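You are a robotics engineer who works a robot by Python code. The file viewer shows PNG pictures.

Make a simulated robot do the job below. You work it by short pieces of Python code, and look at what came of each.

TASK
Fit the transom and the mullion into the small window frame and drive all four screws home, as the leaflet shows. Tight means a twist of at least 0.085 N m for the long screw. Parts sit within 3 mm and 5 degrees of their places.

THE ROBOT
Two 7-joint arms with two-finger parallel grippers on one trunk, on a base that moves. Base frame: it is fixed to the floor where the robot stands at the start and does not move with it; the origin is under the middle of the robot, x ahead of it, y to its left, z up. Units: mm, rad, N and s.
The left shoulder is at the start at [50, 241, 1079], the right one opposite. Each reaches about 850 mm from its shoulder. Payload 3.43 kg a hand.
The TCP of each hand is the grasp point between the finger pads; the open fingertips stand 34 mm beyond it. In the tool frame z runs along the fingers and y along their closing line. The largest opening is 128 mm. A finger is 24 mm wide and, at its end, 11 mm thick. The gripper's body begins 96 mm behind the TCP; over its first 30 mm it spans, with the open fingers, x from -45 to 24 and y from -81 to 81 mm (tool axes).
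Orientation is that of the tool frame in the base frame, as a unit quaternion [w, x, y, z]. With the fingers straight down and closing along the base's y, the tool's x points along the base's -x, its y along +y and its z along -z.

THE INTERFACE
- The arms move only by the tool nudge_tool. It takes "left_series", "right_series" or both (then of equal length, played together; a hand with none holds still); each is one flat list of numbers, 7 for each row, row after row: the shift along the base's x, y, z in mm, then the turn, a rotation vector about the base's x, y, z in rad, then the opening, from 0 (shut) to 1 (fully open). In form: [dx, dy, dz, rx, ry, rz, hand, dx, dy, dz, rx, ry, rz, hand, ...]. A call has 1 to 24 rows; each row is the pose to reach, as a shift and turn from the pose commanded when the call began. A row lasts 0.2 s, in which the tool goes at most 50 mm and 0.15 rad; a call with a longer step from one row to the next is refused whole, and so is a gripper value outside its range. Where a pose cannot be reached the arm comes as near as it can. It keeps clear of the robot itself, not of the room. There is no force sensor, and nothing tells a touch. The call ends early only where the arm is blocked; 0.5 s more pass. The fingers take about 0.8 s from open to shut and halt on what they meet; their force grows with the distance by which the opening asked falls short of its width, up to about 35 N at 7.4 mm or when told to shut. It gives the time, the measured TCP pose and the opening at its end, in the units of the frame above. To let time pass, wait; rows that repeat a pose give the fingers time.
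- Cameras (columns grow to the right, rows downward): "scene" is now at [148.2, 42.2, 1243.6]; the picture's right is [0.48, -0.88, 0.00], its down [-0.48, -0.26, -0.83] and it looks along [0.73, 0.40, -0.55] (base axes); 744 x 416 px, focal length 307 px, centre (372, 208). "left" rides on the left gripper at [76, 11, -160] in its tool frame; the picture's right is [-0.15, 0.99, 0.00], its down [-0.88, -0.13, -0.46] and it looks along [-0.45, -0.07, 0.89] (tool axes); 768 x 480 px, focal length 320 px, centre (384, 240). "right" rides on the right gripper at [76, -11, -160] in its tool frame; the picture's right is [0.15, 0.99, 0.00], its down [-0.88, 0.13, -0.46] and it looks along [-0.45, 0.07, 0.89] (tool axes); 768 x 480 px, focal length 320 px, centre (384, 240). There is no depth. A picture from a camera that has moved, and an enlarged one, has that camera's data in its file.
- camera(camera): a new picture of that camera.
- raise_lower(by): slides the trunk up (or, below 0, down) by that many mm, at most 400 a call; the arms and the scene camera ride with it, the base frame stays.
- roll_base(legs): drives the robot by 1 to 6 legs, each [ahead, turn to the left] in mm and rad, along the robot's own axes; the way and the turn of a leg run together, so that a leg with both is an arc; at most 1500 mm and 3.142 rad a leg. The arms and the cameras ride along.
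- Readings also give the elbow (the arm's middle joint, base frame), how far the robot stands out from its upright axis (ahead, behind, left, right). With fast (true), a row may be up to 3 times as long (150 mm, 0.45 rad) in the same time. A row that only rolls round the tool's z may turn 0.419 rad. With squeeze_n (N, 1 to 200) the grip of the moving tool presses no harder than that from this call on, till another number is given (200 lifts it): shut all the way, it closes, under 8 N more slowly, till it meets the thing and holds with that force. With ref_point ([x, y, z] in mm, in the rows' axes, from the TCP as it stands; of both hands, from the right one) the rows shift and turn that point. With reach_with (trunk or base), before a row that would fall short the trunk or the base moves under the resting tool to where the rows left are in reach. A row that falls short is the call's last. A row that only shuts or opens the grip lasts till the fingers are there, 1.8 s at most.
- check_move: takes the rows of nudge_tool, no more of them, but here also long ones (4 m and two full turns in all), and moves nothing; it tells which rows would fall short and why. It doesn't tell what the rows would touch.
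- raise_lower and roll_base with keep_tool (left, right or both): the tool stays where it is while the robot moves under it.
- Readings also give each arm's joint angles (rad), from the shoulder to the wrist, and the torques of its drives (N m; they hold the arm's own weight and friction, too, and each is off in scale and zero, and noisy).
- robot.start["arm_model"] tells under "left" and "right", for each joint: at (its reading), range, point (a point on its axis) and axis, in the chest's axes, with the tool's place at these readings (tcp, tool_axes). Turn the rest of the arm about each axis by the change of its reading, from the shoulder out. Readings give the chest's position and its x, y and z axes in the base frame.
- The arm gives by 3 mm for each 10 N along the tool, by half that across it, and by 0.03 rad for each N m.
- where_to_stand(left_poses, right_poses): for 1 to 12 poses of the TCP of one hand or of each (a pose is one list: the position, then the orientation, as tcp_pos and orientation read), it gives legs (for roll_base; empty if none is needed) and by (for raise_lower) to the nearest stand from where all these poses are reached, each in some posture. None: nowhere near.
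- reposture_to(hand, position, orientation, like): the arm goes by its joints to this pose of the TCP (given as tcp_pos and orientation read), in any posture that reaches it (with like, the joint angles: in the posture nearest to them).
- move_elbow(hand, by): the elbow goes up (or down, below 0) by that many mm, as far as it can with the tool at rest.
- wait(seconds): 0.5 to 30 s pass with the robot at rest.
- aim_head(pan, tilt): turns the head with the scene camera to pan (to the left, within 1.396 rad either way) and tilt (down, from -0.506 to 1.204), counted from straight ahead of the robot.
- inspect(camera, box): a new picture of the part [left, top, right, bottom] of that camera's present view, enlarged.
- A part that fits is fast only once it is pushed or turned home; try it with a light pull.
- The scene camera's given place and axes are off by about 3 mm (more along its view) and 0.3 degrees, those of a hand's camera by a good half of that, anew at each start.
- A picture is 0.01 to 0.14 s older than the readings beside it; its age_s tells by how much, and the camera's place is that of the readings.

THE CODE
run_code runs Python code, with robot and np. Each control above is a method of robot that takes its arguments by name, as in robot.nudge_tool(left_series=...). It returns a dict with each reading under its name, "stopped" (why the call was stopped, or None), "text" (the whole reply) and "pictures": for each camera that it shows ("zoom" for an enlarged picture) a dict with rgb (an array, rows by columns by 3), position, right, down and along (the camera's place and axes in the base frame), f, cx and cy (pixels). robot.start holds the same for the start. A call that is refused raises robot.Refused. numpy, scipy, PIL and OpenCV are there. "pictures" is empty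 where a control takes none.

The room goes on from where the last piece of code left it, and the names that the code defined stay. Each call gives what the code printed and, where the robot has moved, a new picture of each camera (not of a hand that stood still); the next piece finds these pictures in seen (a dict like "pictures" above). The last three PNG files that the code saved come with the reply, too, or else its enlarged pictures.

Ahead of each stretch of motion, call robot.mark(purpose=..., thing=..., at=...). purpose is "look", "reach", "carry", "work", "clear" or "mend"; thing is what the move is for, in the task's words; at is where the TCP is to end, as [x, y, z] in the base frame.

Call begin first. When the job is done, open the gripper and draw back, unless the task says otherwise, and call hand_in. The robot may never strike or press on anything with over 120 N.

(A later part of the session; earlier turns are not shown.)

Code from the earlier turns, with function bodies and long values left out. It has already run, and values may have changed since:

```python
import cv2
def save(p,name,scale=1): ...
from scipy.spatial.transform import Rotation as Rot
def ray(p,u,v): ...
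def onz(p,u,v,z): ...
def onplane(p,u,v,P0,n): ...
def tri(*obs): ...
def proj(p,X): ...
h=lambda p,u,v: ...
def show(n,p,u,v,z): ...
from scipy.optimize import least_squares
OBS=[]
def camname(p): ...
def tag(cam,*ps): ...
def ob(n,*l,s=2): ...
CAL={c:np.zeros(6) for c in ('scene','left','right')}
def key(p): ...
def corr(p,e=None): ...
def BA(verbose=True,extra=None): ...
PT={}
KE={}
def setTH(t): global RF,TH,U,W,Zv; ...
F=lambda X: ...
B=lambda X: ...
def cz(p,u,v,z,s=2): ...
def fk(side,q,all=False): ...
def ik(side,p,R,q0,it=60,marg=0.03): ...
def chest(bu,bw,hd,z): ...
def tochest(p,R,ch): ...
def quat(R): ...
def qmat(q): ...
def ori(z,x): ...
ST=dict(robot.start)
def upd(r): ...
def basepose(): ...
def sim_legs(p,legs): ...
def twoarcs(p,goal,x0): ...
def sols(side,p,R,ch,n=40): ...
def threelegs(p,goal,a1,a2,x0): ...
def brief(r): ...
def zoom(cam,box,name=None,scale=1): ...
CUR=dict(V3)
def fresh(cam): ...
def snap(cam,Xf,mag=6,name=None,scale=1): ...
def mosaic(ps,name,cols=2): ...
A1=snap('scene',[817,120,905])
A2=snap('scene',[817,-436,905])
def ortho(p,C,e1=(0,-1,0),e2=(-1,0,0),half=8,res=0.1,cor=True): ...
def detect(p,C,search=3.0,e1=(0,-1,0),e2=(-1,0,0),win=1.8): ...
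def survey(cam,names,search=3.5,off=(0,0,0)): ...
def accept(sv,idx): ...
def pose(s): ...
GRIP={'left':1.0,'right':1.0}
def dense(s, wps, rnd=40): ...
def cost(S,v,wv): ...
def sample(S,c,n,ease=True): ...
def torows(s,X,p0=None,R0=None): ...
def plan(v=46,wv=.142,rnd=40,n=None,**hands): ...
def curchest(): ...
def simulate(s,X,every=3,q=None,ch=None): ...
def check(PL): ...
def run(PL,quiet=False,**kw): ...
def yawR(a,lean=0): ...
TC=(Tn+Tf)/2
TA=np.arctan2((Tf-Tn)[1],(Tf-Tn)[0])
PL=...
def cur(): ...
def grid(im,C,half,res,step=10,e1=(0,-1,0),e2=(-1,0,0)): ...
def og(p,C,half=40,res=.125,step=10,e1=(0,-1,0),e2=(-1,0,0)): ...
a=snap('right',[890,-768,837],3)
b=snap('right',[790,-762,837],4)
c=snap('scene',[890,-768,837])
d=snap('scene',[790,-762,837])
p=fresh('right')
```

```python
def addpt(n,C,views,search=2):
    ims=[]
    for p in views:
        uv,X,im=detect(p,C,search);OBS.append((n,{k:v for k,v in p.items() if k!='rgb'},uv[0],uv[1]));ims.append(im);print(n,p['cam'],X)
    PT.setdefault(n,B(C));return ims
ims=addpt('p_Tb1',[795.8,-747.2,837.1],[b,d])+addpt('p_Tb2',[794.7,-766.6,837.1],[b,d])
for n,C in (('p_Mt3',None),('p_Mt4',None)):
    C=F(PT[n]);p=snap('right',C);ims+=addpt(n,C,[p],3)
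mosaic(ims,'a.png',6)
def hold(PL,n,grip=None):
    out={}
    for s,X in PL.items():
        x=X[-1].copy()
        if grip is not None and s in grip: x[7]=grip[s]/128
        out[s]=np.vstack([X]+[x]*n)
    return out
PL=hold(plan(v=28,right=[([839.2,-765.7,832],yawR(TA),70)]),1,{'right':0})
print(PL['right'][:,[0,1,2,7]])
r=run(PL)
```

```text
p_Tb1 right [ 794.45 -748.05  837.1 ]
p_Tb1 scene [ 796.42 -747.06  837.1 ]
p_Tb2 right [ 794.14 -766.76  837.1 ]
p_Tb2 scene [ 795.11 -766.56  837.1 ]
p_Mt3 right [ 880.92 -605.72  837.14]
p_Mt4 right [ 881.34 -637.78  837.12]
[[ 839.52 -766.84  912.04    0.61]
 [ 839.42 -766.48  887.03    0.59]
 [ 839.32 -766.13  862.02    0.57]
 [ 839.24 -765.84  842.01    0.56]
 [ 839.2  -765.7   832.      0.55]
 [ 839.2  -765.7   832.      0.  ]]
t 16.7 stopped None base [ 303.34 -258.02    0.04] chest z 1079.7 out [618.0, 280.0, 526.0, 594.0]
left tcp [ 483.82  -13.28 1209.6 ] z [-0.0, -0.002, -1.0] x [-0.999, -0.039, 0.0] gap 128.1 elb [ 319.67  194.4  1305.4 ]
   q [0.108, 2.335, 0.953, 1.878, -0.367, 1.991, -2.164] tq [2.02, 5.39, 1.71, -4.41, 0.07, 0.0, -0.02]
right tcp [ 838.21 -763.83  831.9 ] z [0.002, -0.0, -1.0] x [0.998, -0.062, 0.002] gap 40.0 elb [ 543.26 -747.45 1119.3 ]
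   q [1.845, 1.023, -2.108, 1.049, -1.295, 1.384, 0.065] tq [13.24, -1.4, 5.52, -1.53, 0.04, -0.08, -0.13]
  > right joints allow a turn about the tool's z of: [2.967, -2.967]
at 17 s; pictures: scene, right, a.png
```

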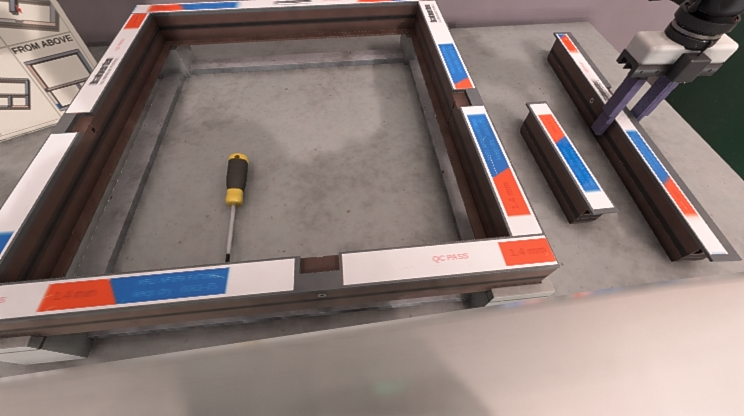

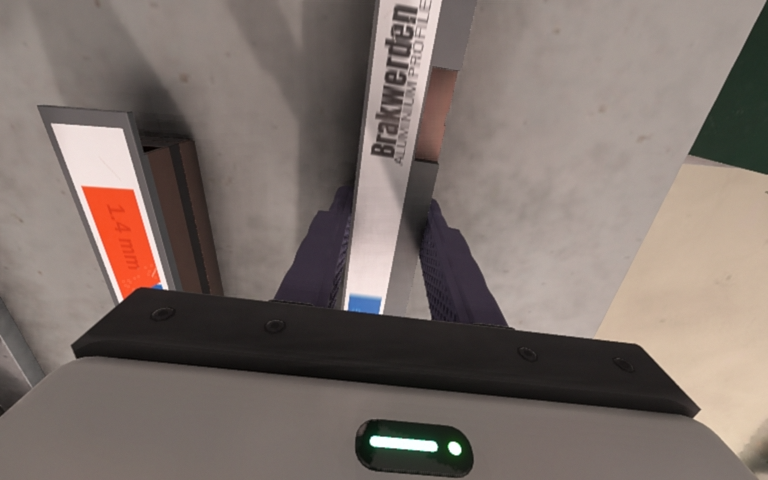

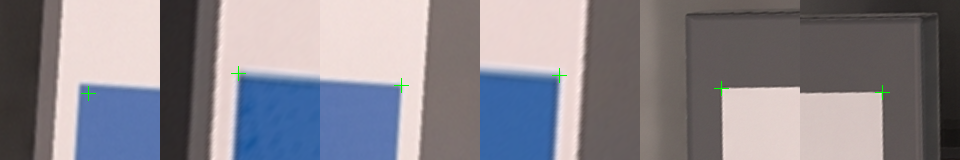

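```python
OBS[:]=[o for o in OBS if o[0]!='p_Tb1'];PT.pop('p_Tb1',None)
cur()
# features of the transom in the hand, before the lift
Tgrip=snap('right',[880,-768,837],2);Tg_pose=pose('right')
CMD={'right':(np.array([839.2,-765.0,832.0]),yawR(TA)),'left':pose('left')}
def meas(s): return F(ST[s+'_tcp_pos']),qmat(ST[s+'_orientation'])
def pose(s): return CMD[s]
def run(PL,quiet=False,**kw):
    n=len(next(iter(PL.values())));k=int(np.ceil(n/24));parts=np.array_split(np.arange(n),k)
    for idx in parts:
        ser={s+'_series':torows(s,X[idx]).ravel().tolist() for s,X in PL.items()}
        r=robot.nudge_tool(**ser,**kw);upd(r)
        for s,X in PL.items():
            x=X[idx[-1]];GRIP[s]=float(np.clip(x[7],0,1));CMD[s]=(x[:3].copy(),Rot.from_quat(x[3:7]).as_matrix())
        for c,p in r['pictures'].items(): CUR[c]=dict(p,cam=c)
        if r['stopped'] or 'short' in r['text']: print('STOPPED/SHORT');quiet=False;break
    if not quiet:
        brief(r)
        for s in PL: print(s,'meas-cmd',meas(s)[0]-CMD[s][0],F(Rot.from_matrix(meas(s)[1]@CMD[s][1].T).as_rotvec())*1000)
    return r
PL=plan(v=40,wv=.12,rnd=40,right=[([839,-762,1000],None,0),([819.3,-230,1000],yawR(-np.pi/2),0),([819.3,-159.8,982],None,0)])
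X=PL['right'];print(len(X));simulate('right',X);check(PL)
for x in X:
    R=RF.T@Rot.from_quat(x[3:7]).as_matrix();print((x[:3]-R[:,0]*289+[0,0,-50]).round(0),(x[:3]+R[:,0]*289+[0,0,-50]).round(0))
```

```text
21
2 [ 839. -763.  930.] [ 2.03  1.   -2.08  1.01 -1.31  1.6   0.06] 0.0 elb [ 539. -742. 1152.]
5 [ 837. -702. 1000.] [ 2.16  0.93 -2.05  1.11 -1.27  1.73  0.39] 0.0 elb [ 542. -729. 1183.]
8 [ 833. -587. 1000.] [ 2.18  0.83 -2.04  1.34 -1.18  1.67  1.03] 0.0 elb [ 558. -706. 1200.]
11 [ 828. -472. 1000.] [ 2.17  0.62 -2.02  1.4  -1.09  1.59  1.6 ] 0.0 elb [ 589. -655. 1221.]
14 [ 824. -357. 1000.] [ 2.16  0.35 -2.    1.32 -0.99  1.53  2.08] 0.0 elb [ 618. -576. 1238.]
17 [ 820. -242.  999.] [ 2.12  0.02 -2.    1.06 -0.9   1.53  2.46] 0.0 elb [ 630. -476. 1236.]
20 [ 819. -160.  982.] [ 2.03 -0.26 -2.    0.73 -0.88  1.58  2.5 ] 0.0 elb [ 627. -390. 1203.]
every row is in reach
[ 551. -746.  803.] [1128. -783.  803.]
[ 551. -745.  841.] [1128. -783.  841.]
[ 551. -744.  880.] [1127. -782.  880.]
[ 551. -743.  918.] [1127. -781.  918.]
[ 552. -704.  947.] [1125. -777.  947.]
[ 556. -635.  950.] [1118. -769.  950.]
[ 563. -567.  950.] [1108. -761.  950.]
[ 574. -500.  950.] [1094. -752.  950.]
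[ 588. -434.  950.] [1077. -741.  950.]
[ 604. -370.  950.] [1058. -728.  950.]
[ 624. -308.  950.] [1036. -713.  950.]
[ 645. -249.  950.] [1011. -696.  950.]
[ 669. -192.  950.] [ 985. -676.  950.]
[ 695. -138.  950.] [ 956. -653.  950.]
[722. -87. 950.] [ 926. -628.  950.]
[751. -39. 950.] [ 895. -599.  950.]
[780.   5. 950.] [ 862. -567.  950.]
[806.  46. 949.] [ 834. -531.  949.]
[818.  85. 943.] [ 820. -493.  943.]
[819. 114. 936.] [ 819. -464.  936.]
[819. 129. 932.] [ 819. -449.  932.]
at 17 s; pictures: scene, 125_zoom.png
```

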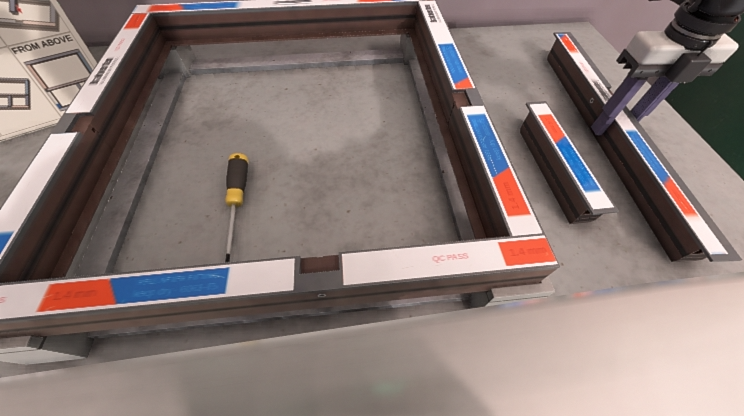

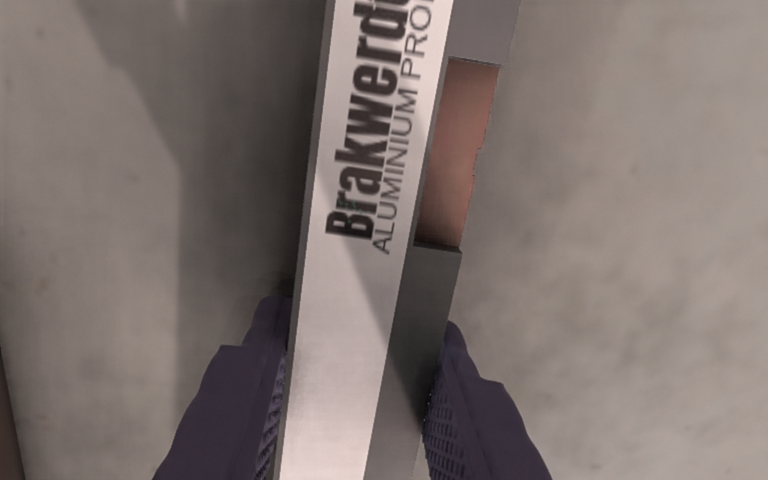

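```python
robot.mark(purpose="carry", thing="transom", at=B([819.3,-159.8,906.5]).tolist())
r=run(PL)
```

```text
t 21.4 stopped None base [ 300.66 -257.56    0.04] chest z 1079.2 out [586.0, 280.0, 526.0, 303.0]
left tcp [ 483.89  -13.4  1209.6 ] z [-0.0, -0.002, -1.0] x [-0.999, -0.039, 0.0] gap 128.1 elb [ 318.01  194.78 1307.2 ]
   q [0.108, 2.337, 0.955, 1.873, -0.367, 1.995, -2.166] tq [2.03, 4.76, 1.52, -4.45, 0.08, -0.01, -0.02]
right tcp [ 816.86 -157.67  981.5 ] z [-0.002, 0.003, -1.0] x [0.007, -1.0, -0.003] gap 0.0 elb [ 625.55 -385.53 1203.  ]
   q [2.026, -0.264, -1.995, 0.714, -0.88, 1.581, 2.485] tq [15.98, 3.62, 3.38, -3.02, 0.02, -0.12, -0.06]
  > right joints allow a turn about the tool's z of: [0.175, -5.585]
right meas-cmd [-2.44  2.13 -0.5 ] [3.2  2.4  6.51]
at 21 s; pictures: scene, right
```

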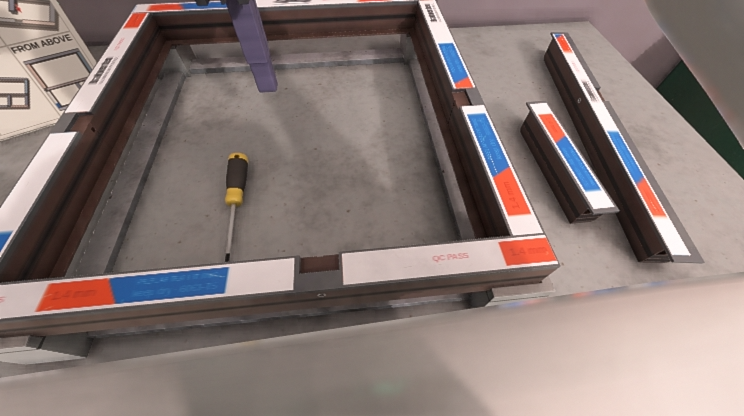

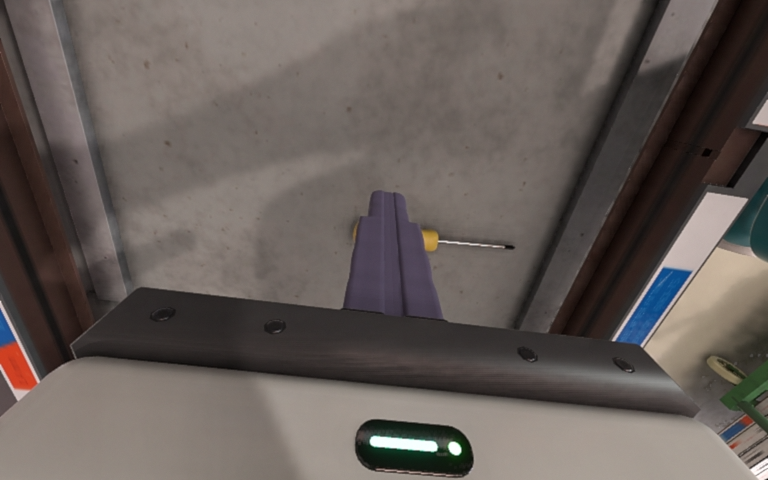

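```python
print(r['text'])
print(torows('right',X[:3],np.array([839.2,-765.0,832.0]),yawR(TA)))
a=snap('scene',[570,-700,820],4);b=snap('scene',[1100,-770,830],5);c=snap('scene',[850,-740,825],4);d=snap('scene',[700,-640,820],3)
mosaic([a,b,c,d],'a.png')
mosaic([og(a,[560,-695,837.1],60,.2),og(b,[1110,-770,837.1],60,.2)],'b.png')
```

```text
t: 21.4
left_tcp_pos: [468.4, 122.2, 1209.6]
left_orientation: [0.0, -0.16, 0.987, -0.001]
left_finger_gap: 128.1
left_joint angles: [0.108, 2.337, 0.955, 1.873, -0.367, 1.995, -2.166]
left_joint torques: [2.03, 4.76, 1.52, -4.45, 0.08, -0.01, -0.02]
left_elbow: [251.0, 275.8, 1307.2]
right_tcp_pos: [828.4, 76.6, 981.5]
right_orientation: [0.0, 0.802, -0.598, -0.002]
right_finger_gap: 0.0
right_joint angles: [2.026, -0.264, -1.995, 0.714, -0.88, 1.581, 2.485]
right_joint torques: [15.98, 3.62, 3.38, -3.02, 0.02, -0.12, -0.06]
right_elbow: [708.3, -195.6, 1203.0]
right joints allow a turn about the tool's z of: [0.175, -5.585]
trunk travel left (down, up): [-250.0, 151.0]
robot x, y, heading: [359.7, -162.5, 0.327]
stands out: [586.0, 280.0, 526.0, 303.0]
chest position: [360.6, -163.4, 1079.2]
chest axes: [[0.949, 0.3154, 0.0], [-0.3154, 0.949, 0.0], [0.0, 0.0, 1.0]]
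head pan, tilt: [-0.141, 0.991]
[[-0.13  0.35 21.09  0.    0.   -0.    0.  ]
 [-0.36  1.   59.44  0.    0.   -0.    0.  ]
 [-0.6   1.64 97.79  0.    0.   -0.    0.  ]]
at 21 s; pictures: a.png, b.png
```

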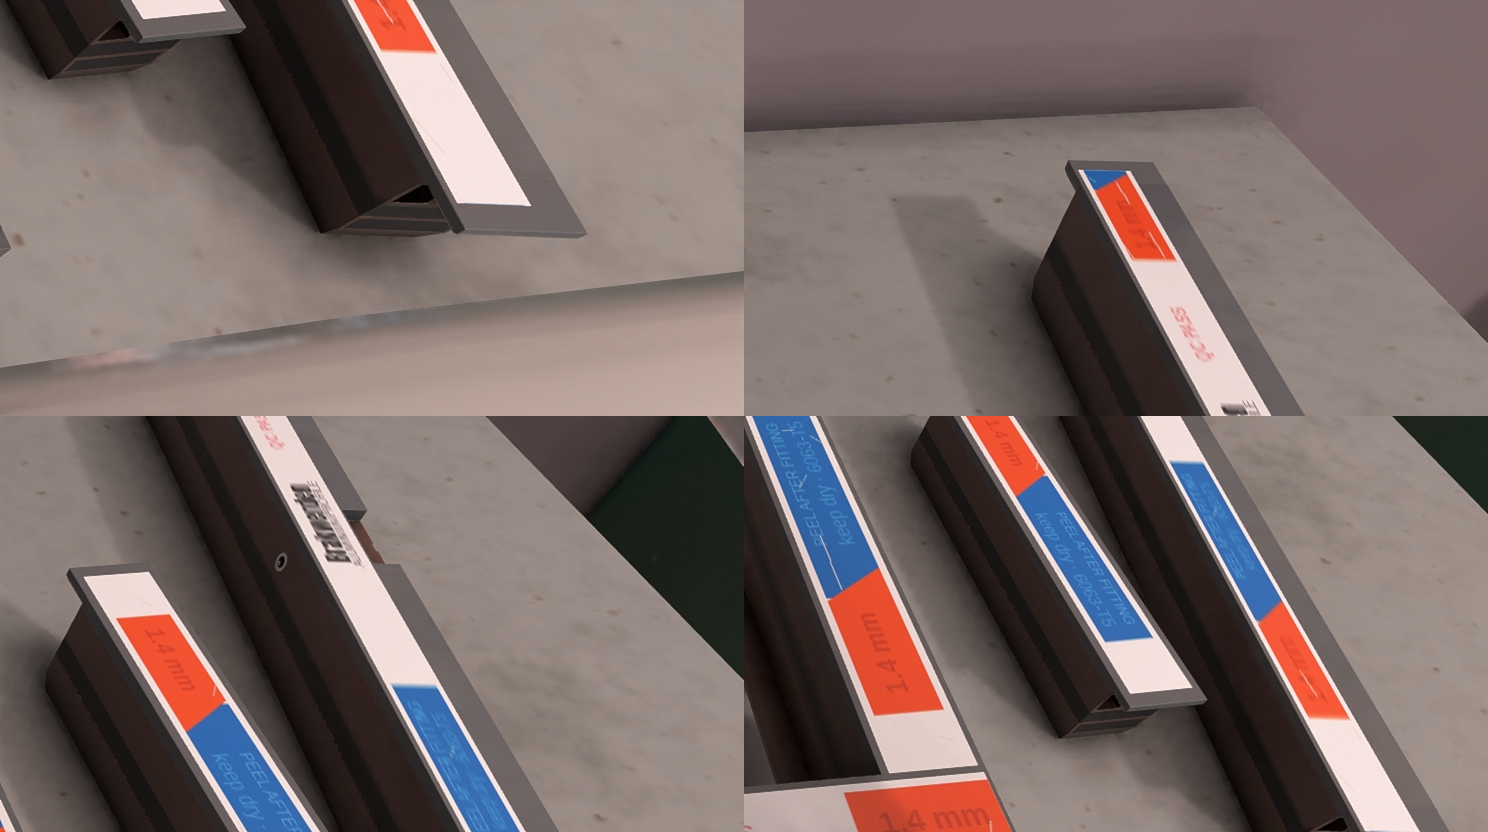

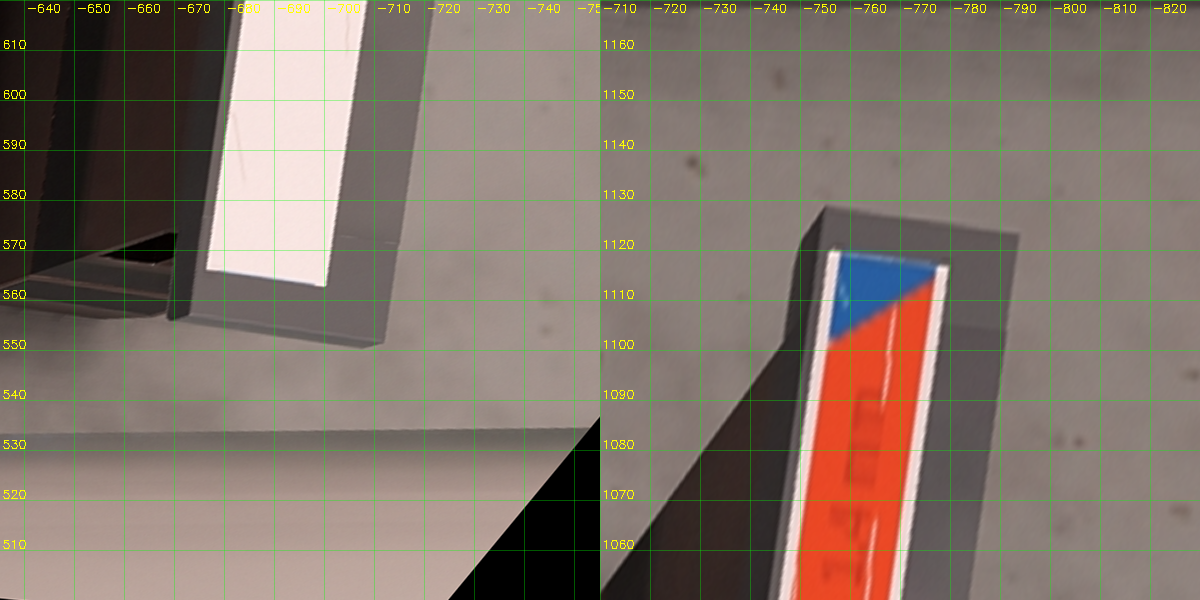

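```python
TA=np.arctan2(-774.5+692.5,1126-554.2);TC=np.array([840.1,-733.5,837.1])
PL=plan(v=46,wv=.14,rnd=35,right=[([832,-540,975],yawR(-.5),72),([TC[0],TC[1]-.5,915],yawR(TA),72),([TC[0],TC[1]-.5,824],None,72)])
print(len(PL['right']),PL['right'][:,[0,1,2,7]].round(1).tolist());check(PL)
robot.mark(purpose="mend", thing="transom", at=B([TC[0],TC[1],824]).tolist())
r=run(PL)
tq_open=np.array([ST['right_joint torques']])
cur();a=snap('right',[880,-740,837],2)
mosaic([og(a,[870,-738,837.1],60,.15)],'a.png',1)
```

```text
16 [[820.1, -184.6, 981.5, 0.0], [821.6, -229.7, 980.7, 0.1], [823.1, -274.7, 979.9, 0.2], [824.6, -319.8, 979.1, 0.2], [826.1, -364.9, 978.2, 0.3], [827.7, -409.9, 977.4, 0.4], [829.2, -455.0, 976.6, 0.4], [830.7, -500.1, 975.7, 0.5], [832.3, -544.9, 971.6, 0.6], [834.0, -588.4, 960.0, 0.6], [835.8, -631.4, 946.7, 0.6], [837.6, -674.5, 933.4, 0.6], [839.4, -716.5, 917.6, 0.6], [840.1, -734.0, 878.1, 0.6], [840.1, -734.0, 842.0, 0.6], [840.1, -734.0, 824.0, 0.6]]
every row is in reach
t 25.1 stopped None base [ 301.06 -257.26    0.04] chest z 1080.9 out [619.0, 280.0, 526.0, 565.0]
left tcp [ 483.85  -13.18 1209.6 ] z [-0.0, -0.002, -1.0] x [-0.999, -0.039, 0.0] gap 128.1 elb [ 320.48  197.91 1308.  ]
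   q [0.108, 2.335, 0.953, 1.878, -0.367, 1.991, -2.164] tq [1.81, 5.84, 1.58, -4.43, 0.08, 0.02, -0.01]
right tcp [ 838.89 -733.2   823.8 ] z [0.0, 0.002, -1.0] x [0.99, -0.138, 0.0] gap 71.7 elb [ 541.44 -742.23 1118.6 ]
   q [1.847, 1.012, -2.117, 1.14, -1.302, 1.354, 0.236] tq [13.77, -0.8, 5.61, -1.18, -0.04, -0.1, -0.04]
  > right joints allow a turn about the tool's z of: [2.793, -3.142]
right meas-cmd [-1.21  0.8  -0.2 ] [ 1.96 -0.42  3.74]
at 25 s; pictures: scene, right, a.png
```

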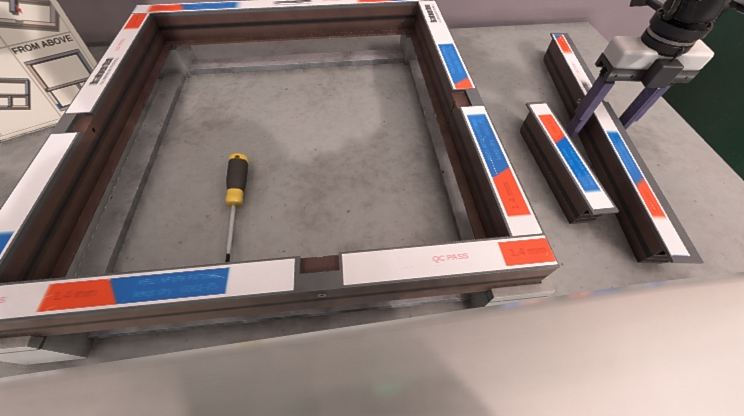

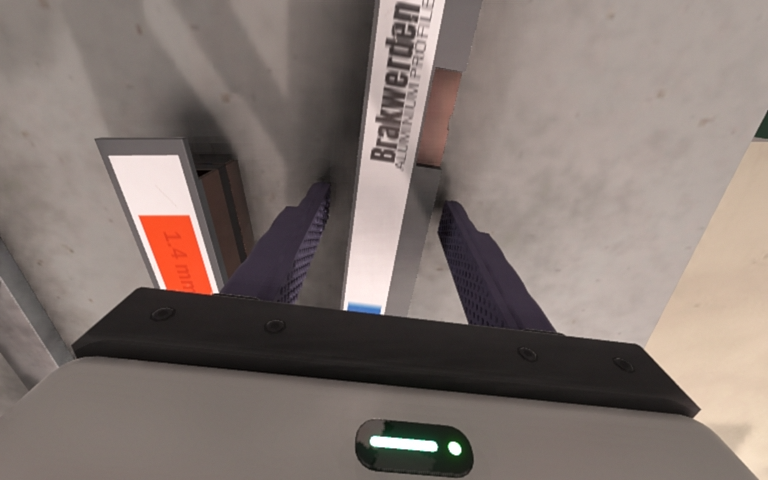

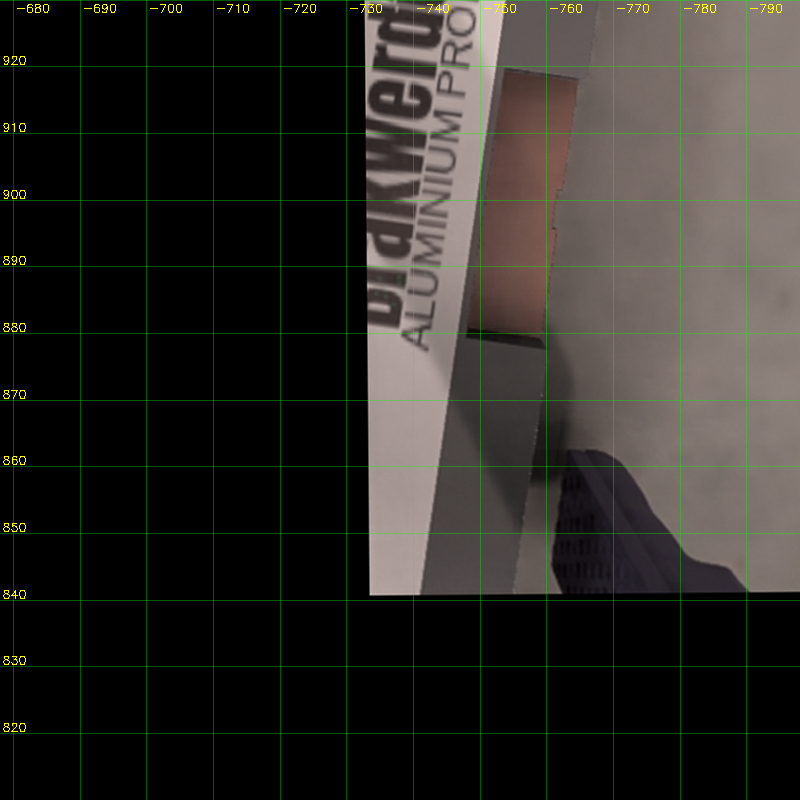

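```python
def rowsabs(s,items):
    X=[];p,R=CMD[s];g=GRIP[s]
    for pp,RR,gg in items:
        p=p if pp is None else np.array(pp,float);R=R if RR is None else RR;g=g if gg is None else gg/128
        X.append(np.concatenate([p,Rot.from_matrix(R).as_quat(),[g]]))
    return np.array(X)
r=run({'right':rowsabs('right',[(None,None,0),(None,None,0),(None,None,0)])},squeeze_n=200)
g0=CUR['right'];z0=zoom('right',[320,40,512,160])
p=CMD['right'][0]
r=run({'right':rowsabs('right',[(p+[0,0,d],None,0) for d in (2,6,11,15)])})
z1=zoom('right',[320,40,512,160])
a=snap('scene',[570,-700,820],4);b=snap('scene',[1100,-770,830],5)
mosaic([z0,z1,a,b],'a.png')
```

```text
t 26.5 stopped None base [ 301.15 -257.29    0.04] chest z 1080.9 out [619.0, 280.0, 526.0, 565.0]
left tcp [ 483.92  -13.3  1209.6 ] z [-0.0, -0.002, -1.0] x [-0.999, -0.039, 0.0] gap 128.1 elb [ 319.89  197.67 1305.8 ]
   q [0.108, 2.335, 0.953, 1.878, -0.367, 1.991, -2.164] tq [2.0, 5.24, 1.67, -4.46, 0.06, 0.0, -0.02]
right tcp [ 838.98 -733.22  823.9 ] z [0.0, 0.0, -1.0] x [0.99, -0.14, 0.0] gap 39.7 elb [ 541.44 -742.23 1118.6 ]
   q [1.848, 1.012, -2.117, 1.141, -1.304, 1.354, 0.241] tq [13.25, -1.34, 5.81, -1.72, 0.06, -0.02, -0.14]
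  > right joints allow a turn about the tool's z of: [2.793, -3.142]
right meas-cmd [-1.12  0.78 -0.1 ] [0.  0.  1.6]
t 27.6 stopped None base [ 301.39 -257.56    0.04] chest z 1080.9 out [620.0, 280.0, 526.0, 565.0]
left tcp [ 484.25  -13.61 1209.8 ] z [-0.0, -0.002, -1.0] x [-0.999, -0.039, 0.0] gap 128.1 elb [ 319.89  197.67 1305.8 ]
   q [0.108, 2.335, 0.953, 1.878, -0.367, 1.993, -2.164] tq [1.98, 5.43, 1.63, -4.3, 0.07, 0.0, -0.02]
right tcp [ 839.96 -733.82  838.1 ] z [-0.002, 0.0, -1.0] x [0.99, -0.14, -0.002] gap 39.7 elb [ 539.73 -743.82 1123.3 ]
   q [1.874, 1.014, -2.108, 1.14, -1.306, 1.391, 0.239] tq [15.95, -2.03, 7.62, -1.86, 0.09, 0.0, -0.14]
  > right joints allow a turn about the tool's z of: [2.793, -3.142]
right meas-cmd [-0.14  0.18 -0.9 ] [0.42 1.95 1.6 ]
at 28 s; pictures: scene, right, a.png
```

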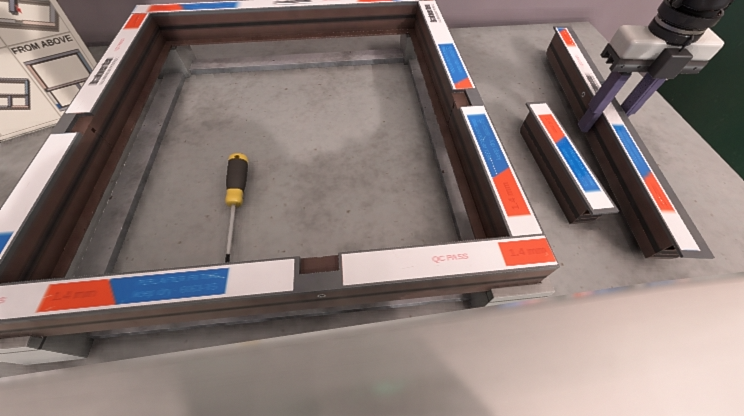

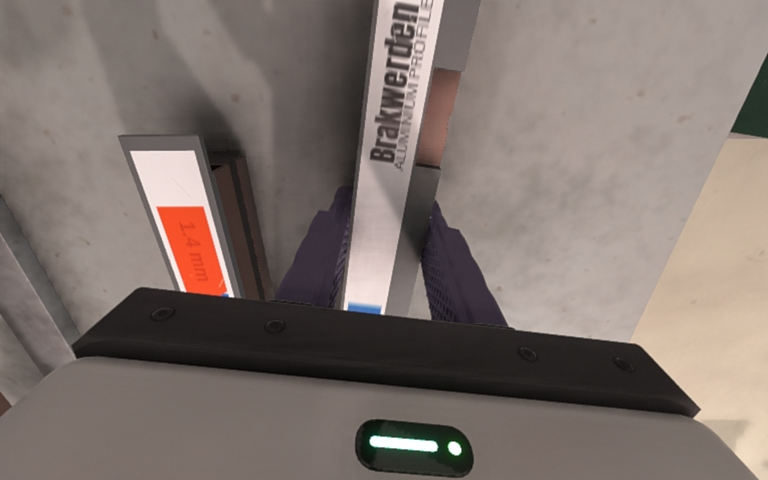

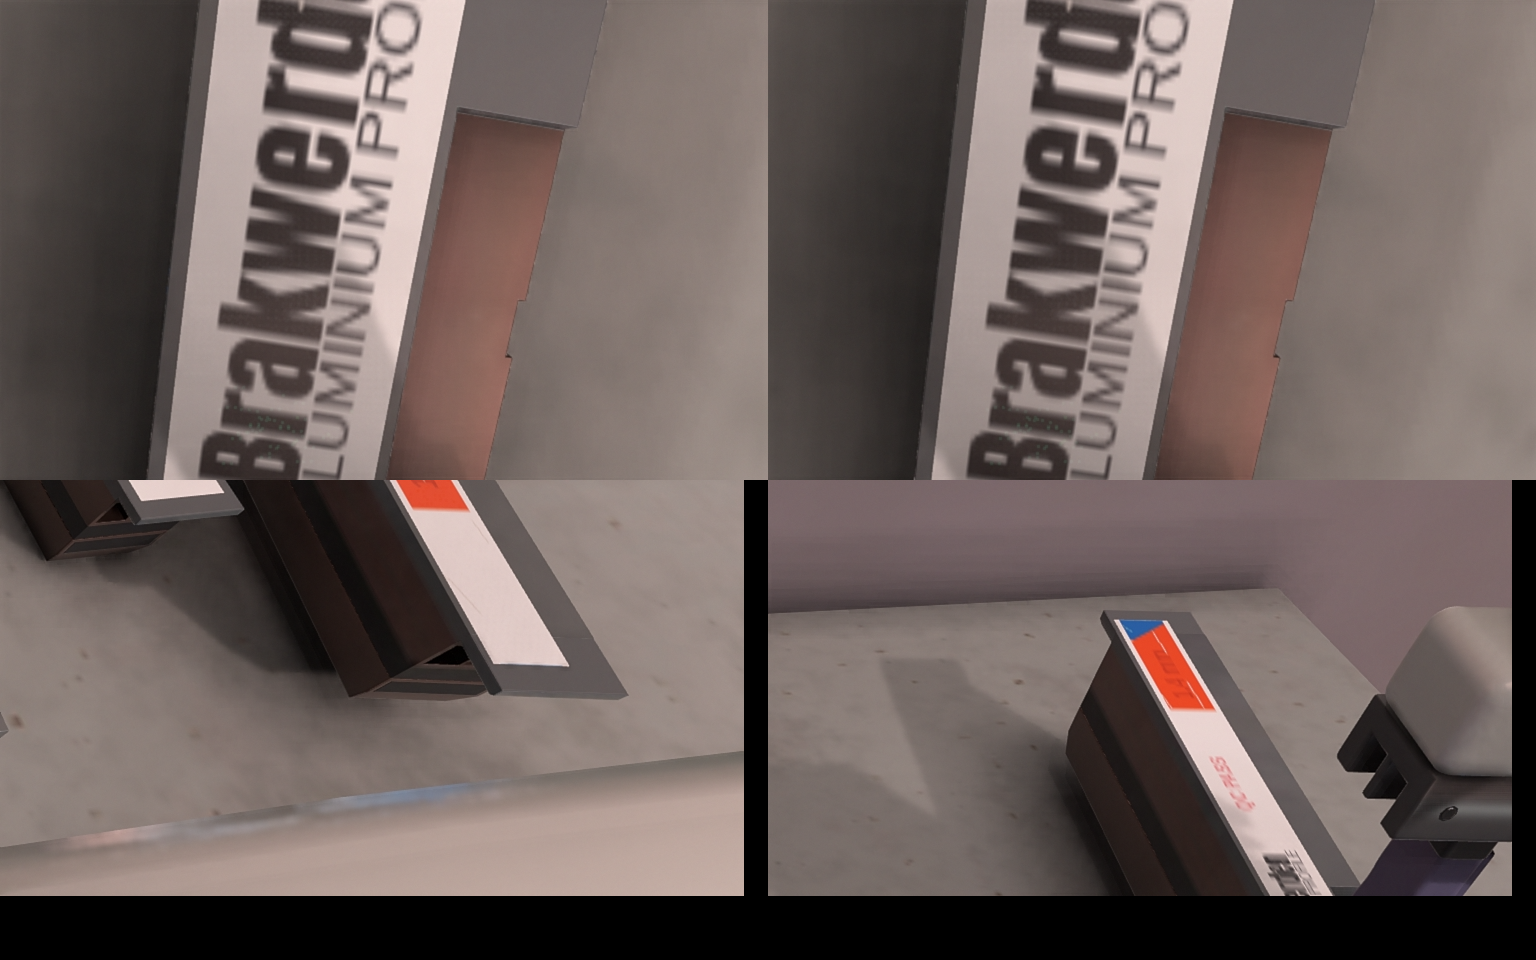

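```python
def plan(v=46,wv=.142,rnd=40,n=None,up=1,dn=2,**hands):
    D={s:dense(s,w,rnd) for s,w in hands.items()};Cs={s:cost(S,v,wv) for s,S in D.items()}
    m=max(c[-1] for c in Cs.values())
    def wts(n):
        i=np.arange(n);return np.minimum(1,np.minimum((i+1)/(up+1),(n-i)/(dn+1)))
    if n is None:
        n=1
        while wts(n).sum()<m-1e-6: n+=1
    t=np.cumsum(wts(n))/wts(n).sum()
    return {s:np.array([np.interp(t*Cs[s][-1],Cs[s],D[s][:,j]) for j in range(8)]).T for s in D}
robot.mark(purpose="carry", thing="transom", at=B([819.3,-159.8,898.5]).tolist())
PL=plan(v=20,wv=.03,up=3,dn=3,rnd=40,right=[([840,-734,900],None,0),([838,-700,975],yawR(TA-.10),0)])
print(len(PL['right']))
r=run(PL)
z2=zoom('right',[320,40,512,160]);mosaic([z1,z2],'a.png')
```

```text
11
t 30.1 stopped None base [ 301.48 -257.59    0.04] chest z 1080.6 out [619.0, 280.0, 526.0, 549.0]
left tcp [ 484.25  -13.61 1209.6 ] z [-0.0, -0.002, -1.0] x [-0.999, -0.039, 0.0] gap 128.1 elb [ 319.04  197.6  1305.9 ]
   q [0.108, 2.337, 0.953, 1.876, -0.367, 1.993, -2.166] tq [2.09, 5.12, 1.6, -4.41, 0.07, 0.01, -0.01]
right tcp [ 838.57 -698.11  974.  ] z [-0.002, 0.001, -1.0] x [0.972, -0.237, -0.002] gap 39.7 elb [ 542.41 -727.1  1176.5 ]
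   q [2.119, 0.941, -2.063, 1.133, -1.272, 1.674, 0.407] tq [16.17, -3.67, 7.74, -1.7, 0.0, -0.09, -0.18]
  > right joints allow a turn about the tool's z of: [2.618, -3.316]
right meas-cmd [ 0.57  1.89 -1.  ] [0.52 1.93 3.54]
at 30 s; pictures: scene, right, a.png
```

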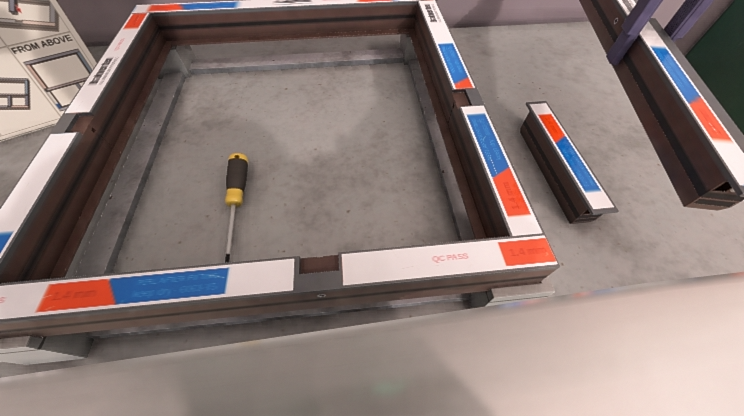

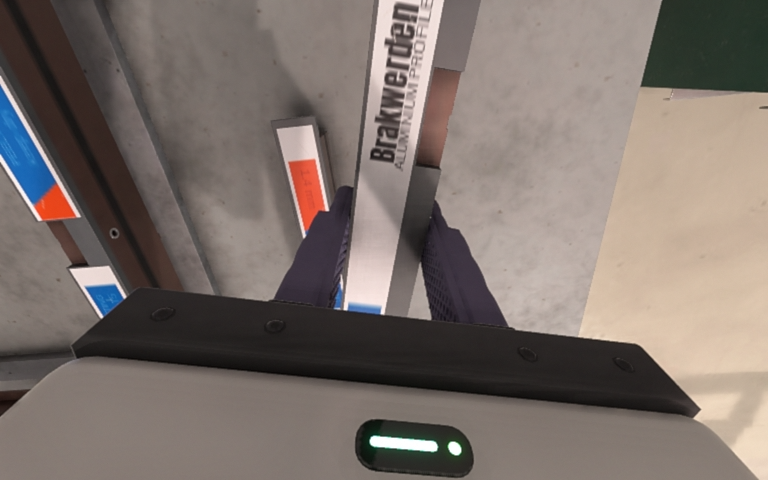

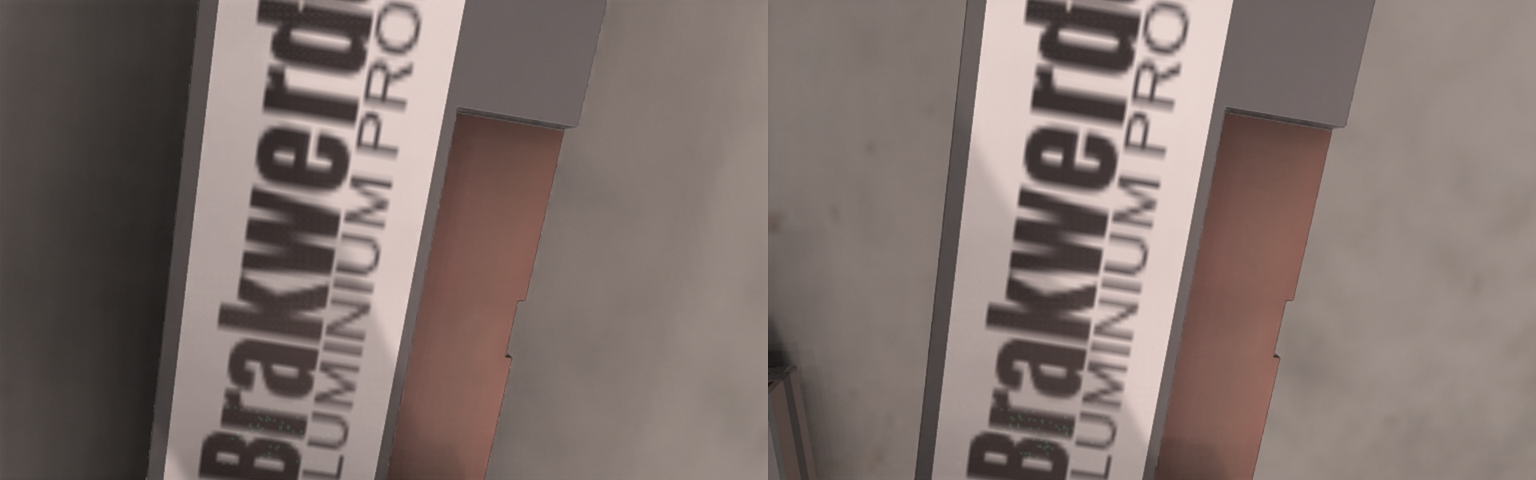

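```python
RH1=snap('right',[819,-469,897]);
SVr=survey('right',['t_R1','t_R3','t_R4','t_Rb1','t_Rb2'],3.5)
PL=plan(v=32,wv=.075,up=4,dn=4,rnd=30,right=[([822,-260,978],yawR(-1.4),0),([819.3,-159.8,966],yawR(-np.pi/2),0)])
print(len(PL['right']));check(PL)
r=run(PL)
z3=zoom('right',[320,40,512,160])
a=snap('scene',[819,120,940],4);b=snap('scene',[819,-436,940],4)
mosaic([z3,RH1,a,b],'a.png');mosaic([o[4] for o in SVr],'b.png',5)
```

```text
23
every row is in reach
t 35.1 stopped None base [ 301.59 -257.93    0.04] chest z 1078.8 out [587.0, 280.0, 526.0, 303.0]
left tcp [ 484.36  -13.22 1209.5 ] z [-0.0, -0.002, -1.0] x [-0.999, -0.039, 0.0] gap 128.1 elb [ 318.06  194.97 1304.9 ]
   q [0.108, 2.339, 0.955, 1.873, -0.367, 1.995, -2.166] tq [2.12, 4.72, 1.66, -4.35, 0.09, 0.01, -0.02]
right tcp [ 819.35 -159.13  965.  ] z [0.0, 0.0, -1.0] x [0.008, -1.0, 0.0] gap 39.7 elb [ 626.27 -390.95 1196.4 ]
   q [2.007, -0.251, -2.004, 0.747, -0.894, 1.548, 2.496] tq [18.33, 4.29, 4.79, -4.03, 0.01, -0.11, -0.14]
  > right joints allow a turn about the tool's z of: [0.524, -5.585]
right meas-cmd [ 0.05  0.67 -1.  ] [0.   0.   8.11]
Traceback (most recent call last):
  File "code29", line 8, in <module>
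    mosaic([z3,RH1,a,b],'a.png');mosaic([o[4] for o in SVr],'b.png',5)
                                 ~~~~~~^^^^^^^^^^^^^^^^^^^^^^^^^^^^^^^
  File "code15", line 15, in mosaic
    H=max(i.shape[0] for i in ims);Wd=max(i.shape[1] for i in ims);rows=-(-len(ims)//cols)
ValueError: max() iterable argument is empty
at 35 s; pictures: scene, right, a.png
```

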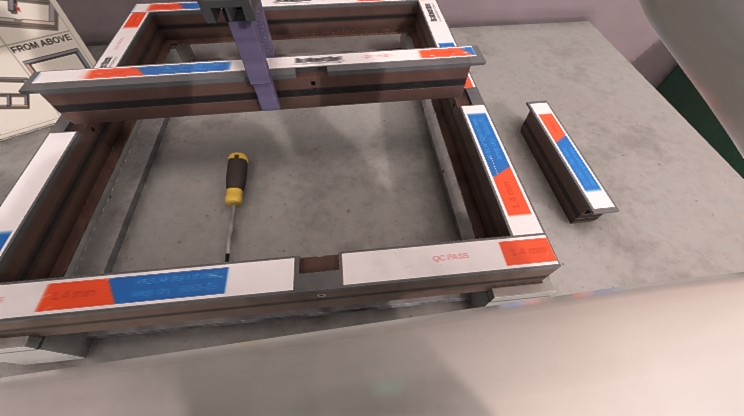

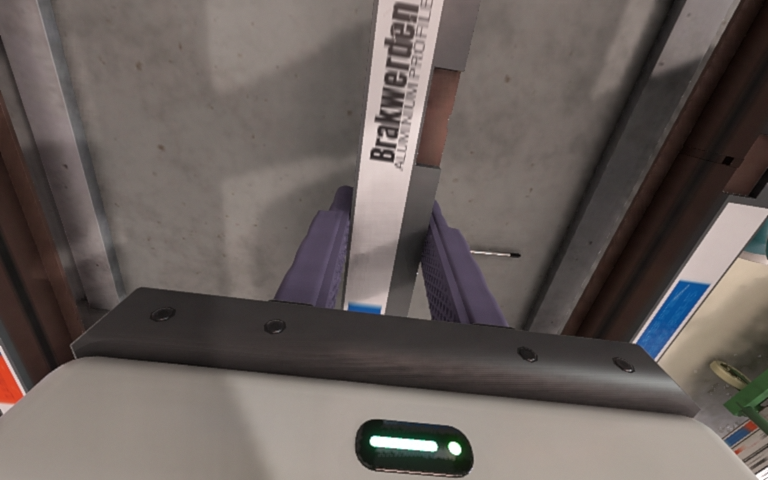

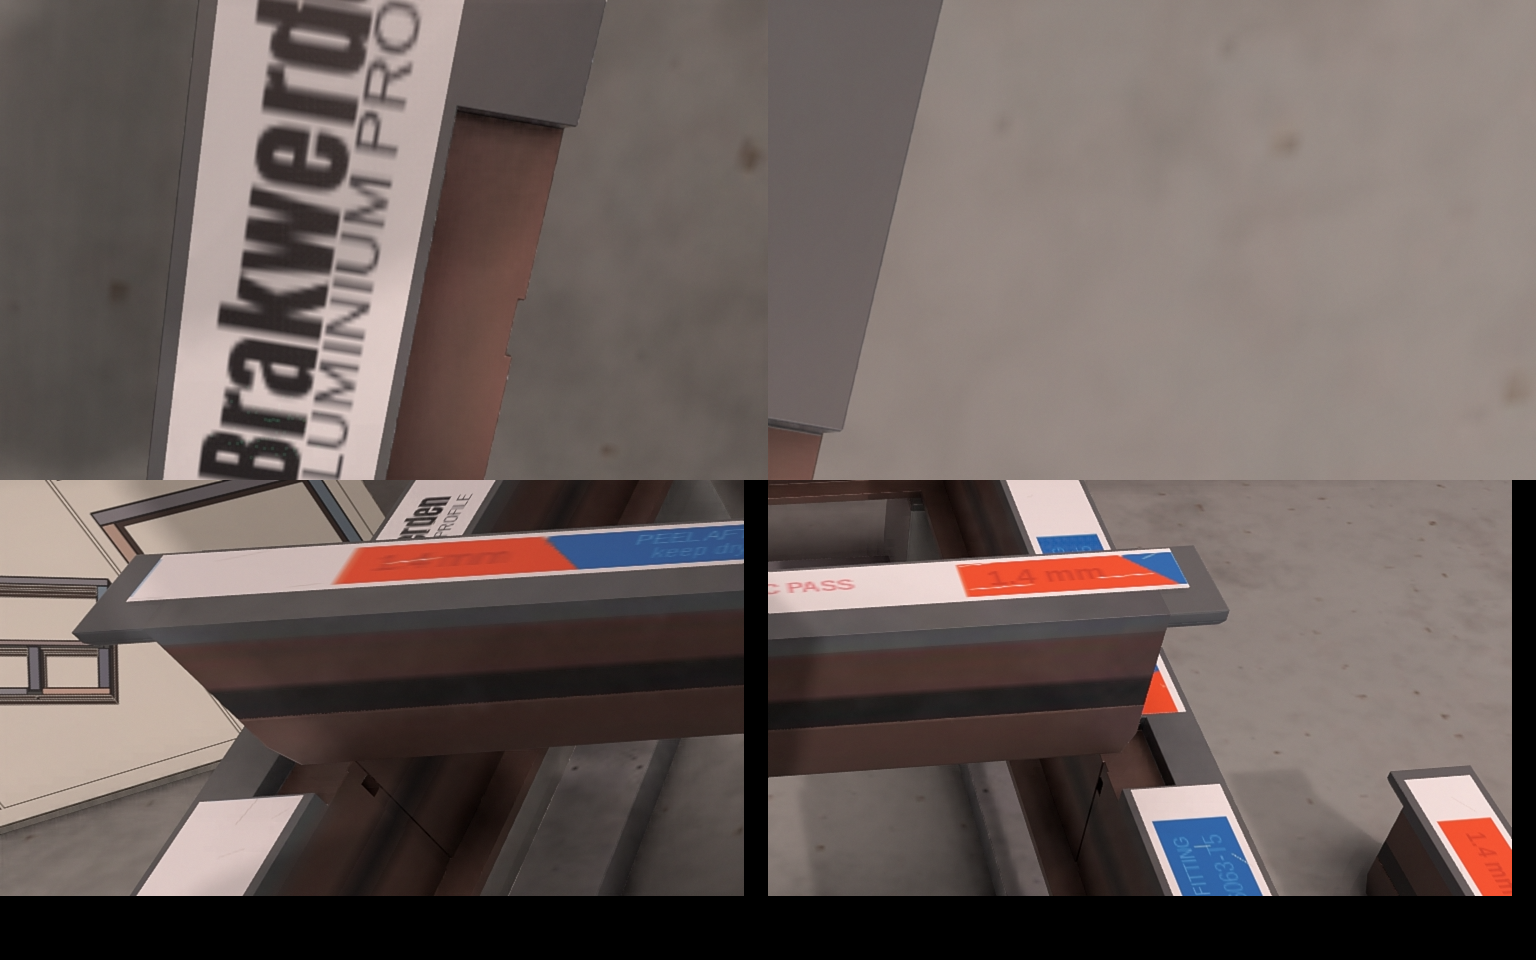

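```python
_run=run
def run(PL,quiet=False,**kw):
    CUR.clear();return _run(PL,quiet,**kw)
_snap=snap
def snap(cam,Xf,mag=6,name=None,scale=1):
    if cam not in CUR: fresh(cam)
    return _snap(cam,Xf,mag,name,scale)
_survey=survey
def survey(cam,names,search=3.5,off=(0,0,0)):
    if cam not in CUR: fresh(cam)
    return _survey(cam,names,search,off)
def corr(p,e=None):
    if e is None: e=CAL[p['cam']]+KE.get(key(p),0)
    R=np.array([p['right'],p['down'],p['along']]).T
    U_,_,V_=np.linalg.svd(R);R=U_@V_
    R2=R@Rot.from_rotvec(e[3:]).as_matrix()
    q=dict(p);q['position']=np.array(p['position'])+R@e[:3];q['right'],q['down'],q['along']=R2.T
    return q
def pnp(sv,idx=None,sp=.8,sr=.002,show=True):
    sv=sv if idx is None else [sv[i] for i in idx];c=sv[0][1]['cam']
    def res(k):
        r=[(proj(corr(o[1],CAL[c]+k),PT[o[0]])-[o[2],o[3]])*min(1,1500/o[1]['f'])/.7 for o in sv]
        return np.concatenate(r+[k/np.array([sp]*3+[sr]*3)])
    s=least_squares(res,np.zeros(6),x_scale=[1,1,1,.002,.002,.002],loss='soft_l1',diff_step=None);KE[key(sv[0][1])]=s.x
    if show: print('pnp',c,s.x[:3],s.x[3:]*1000,'res px',{o[0]:round(float(np.linalg.norm(r))*.7,1) for o,r in zip(sv,res(s.x)[:-6].reshape(-1,2))})
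    return s.x
CUR.clear()
sv=survey('scene',['t_reda','t_redb','t_blua','t_blub','t_redc','t_redd','t_tp1','t_tp2','t_tp3','t_tp4','t_L3','t_L4','t_R3','t_R4','t_Rb1','t_Rb2'],2.5);pnp(sv)
a=snap('scene',[819,115,978]);b=snap('scene',[819,-436,978]);c=snap('scene',[819,-220,978]);d=snap('right',[819,-220,978],2.5)
mosaic([og(a,[819,115,978],30,.1,5),og(b,[819,-436,978],30,.1,5),og(c,[819,-220,978],30,.1,5),og(d,[819,-220,978],30,.1,5)],'a.png')
mosaic([og(A1,[819,125,911.6],30,.1,5),og(A2,[819,-440,911.6],30,.1,5)],'b.png')
```

```text
pnp scene [ 0.05  0.12 -0.09] [-0.06  0.   -0.03] res px {'t_reda': 0.1, 't_redb': 0.4, 't_blua': 0.5, 't_blub': 0.2, 't_redc': 0.1, 't_redd': 0.1, 't_tp1': 0.1, 't_tp2': 0.2, 't_tp3': 0.3, 't_tp4': 0.2, 't_L3': 0.2, 't_L4': 0.2, 't_R3': 0.2, 't_R4': 0.2, 't_Rb1': 0.2, 't_Rb2': 0.2}
at 35 s; pictures: a.png, b.png
```

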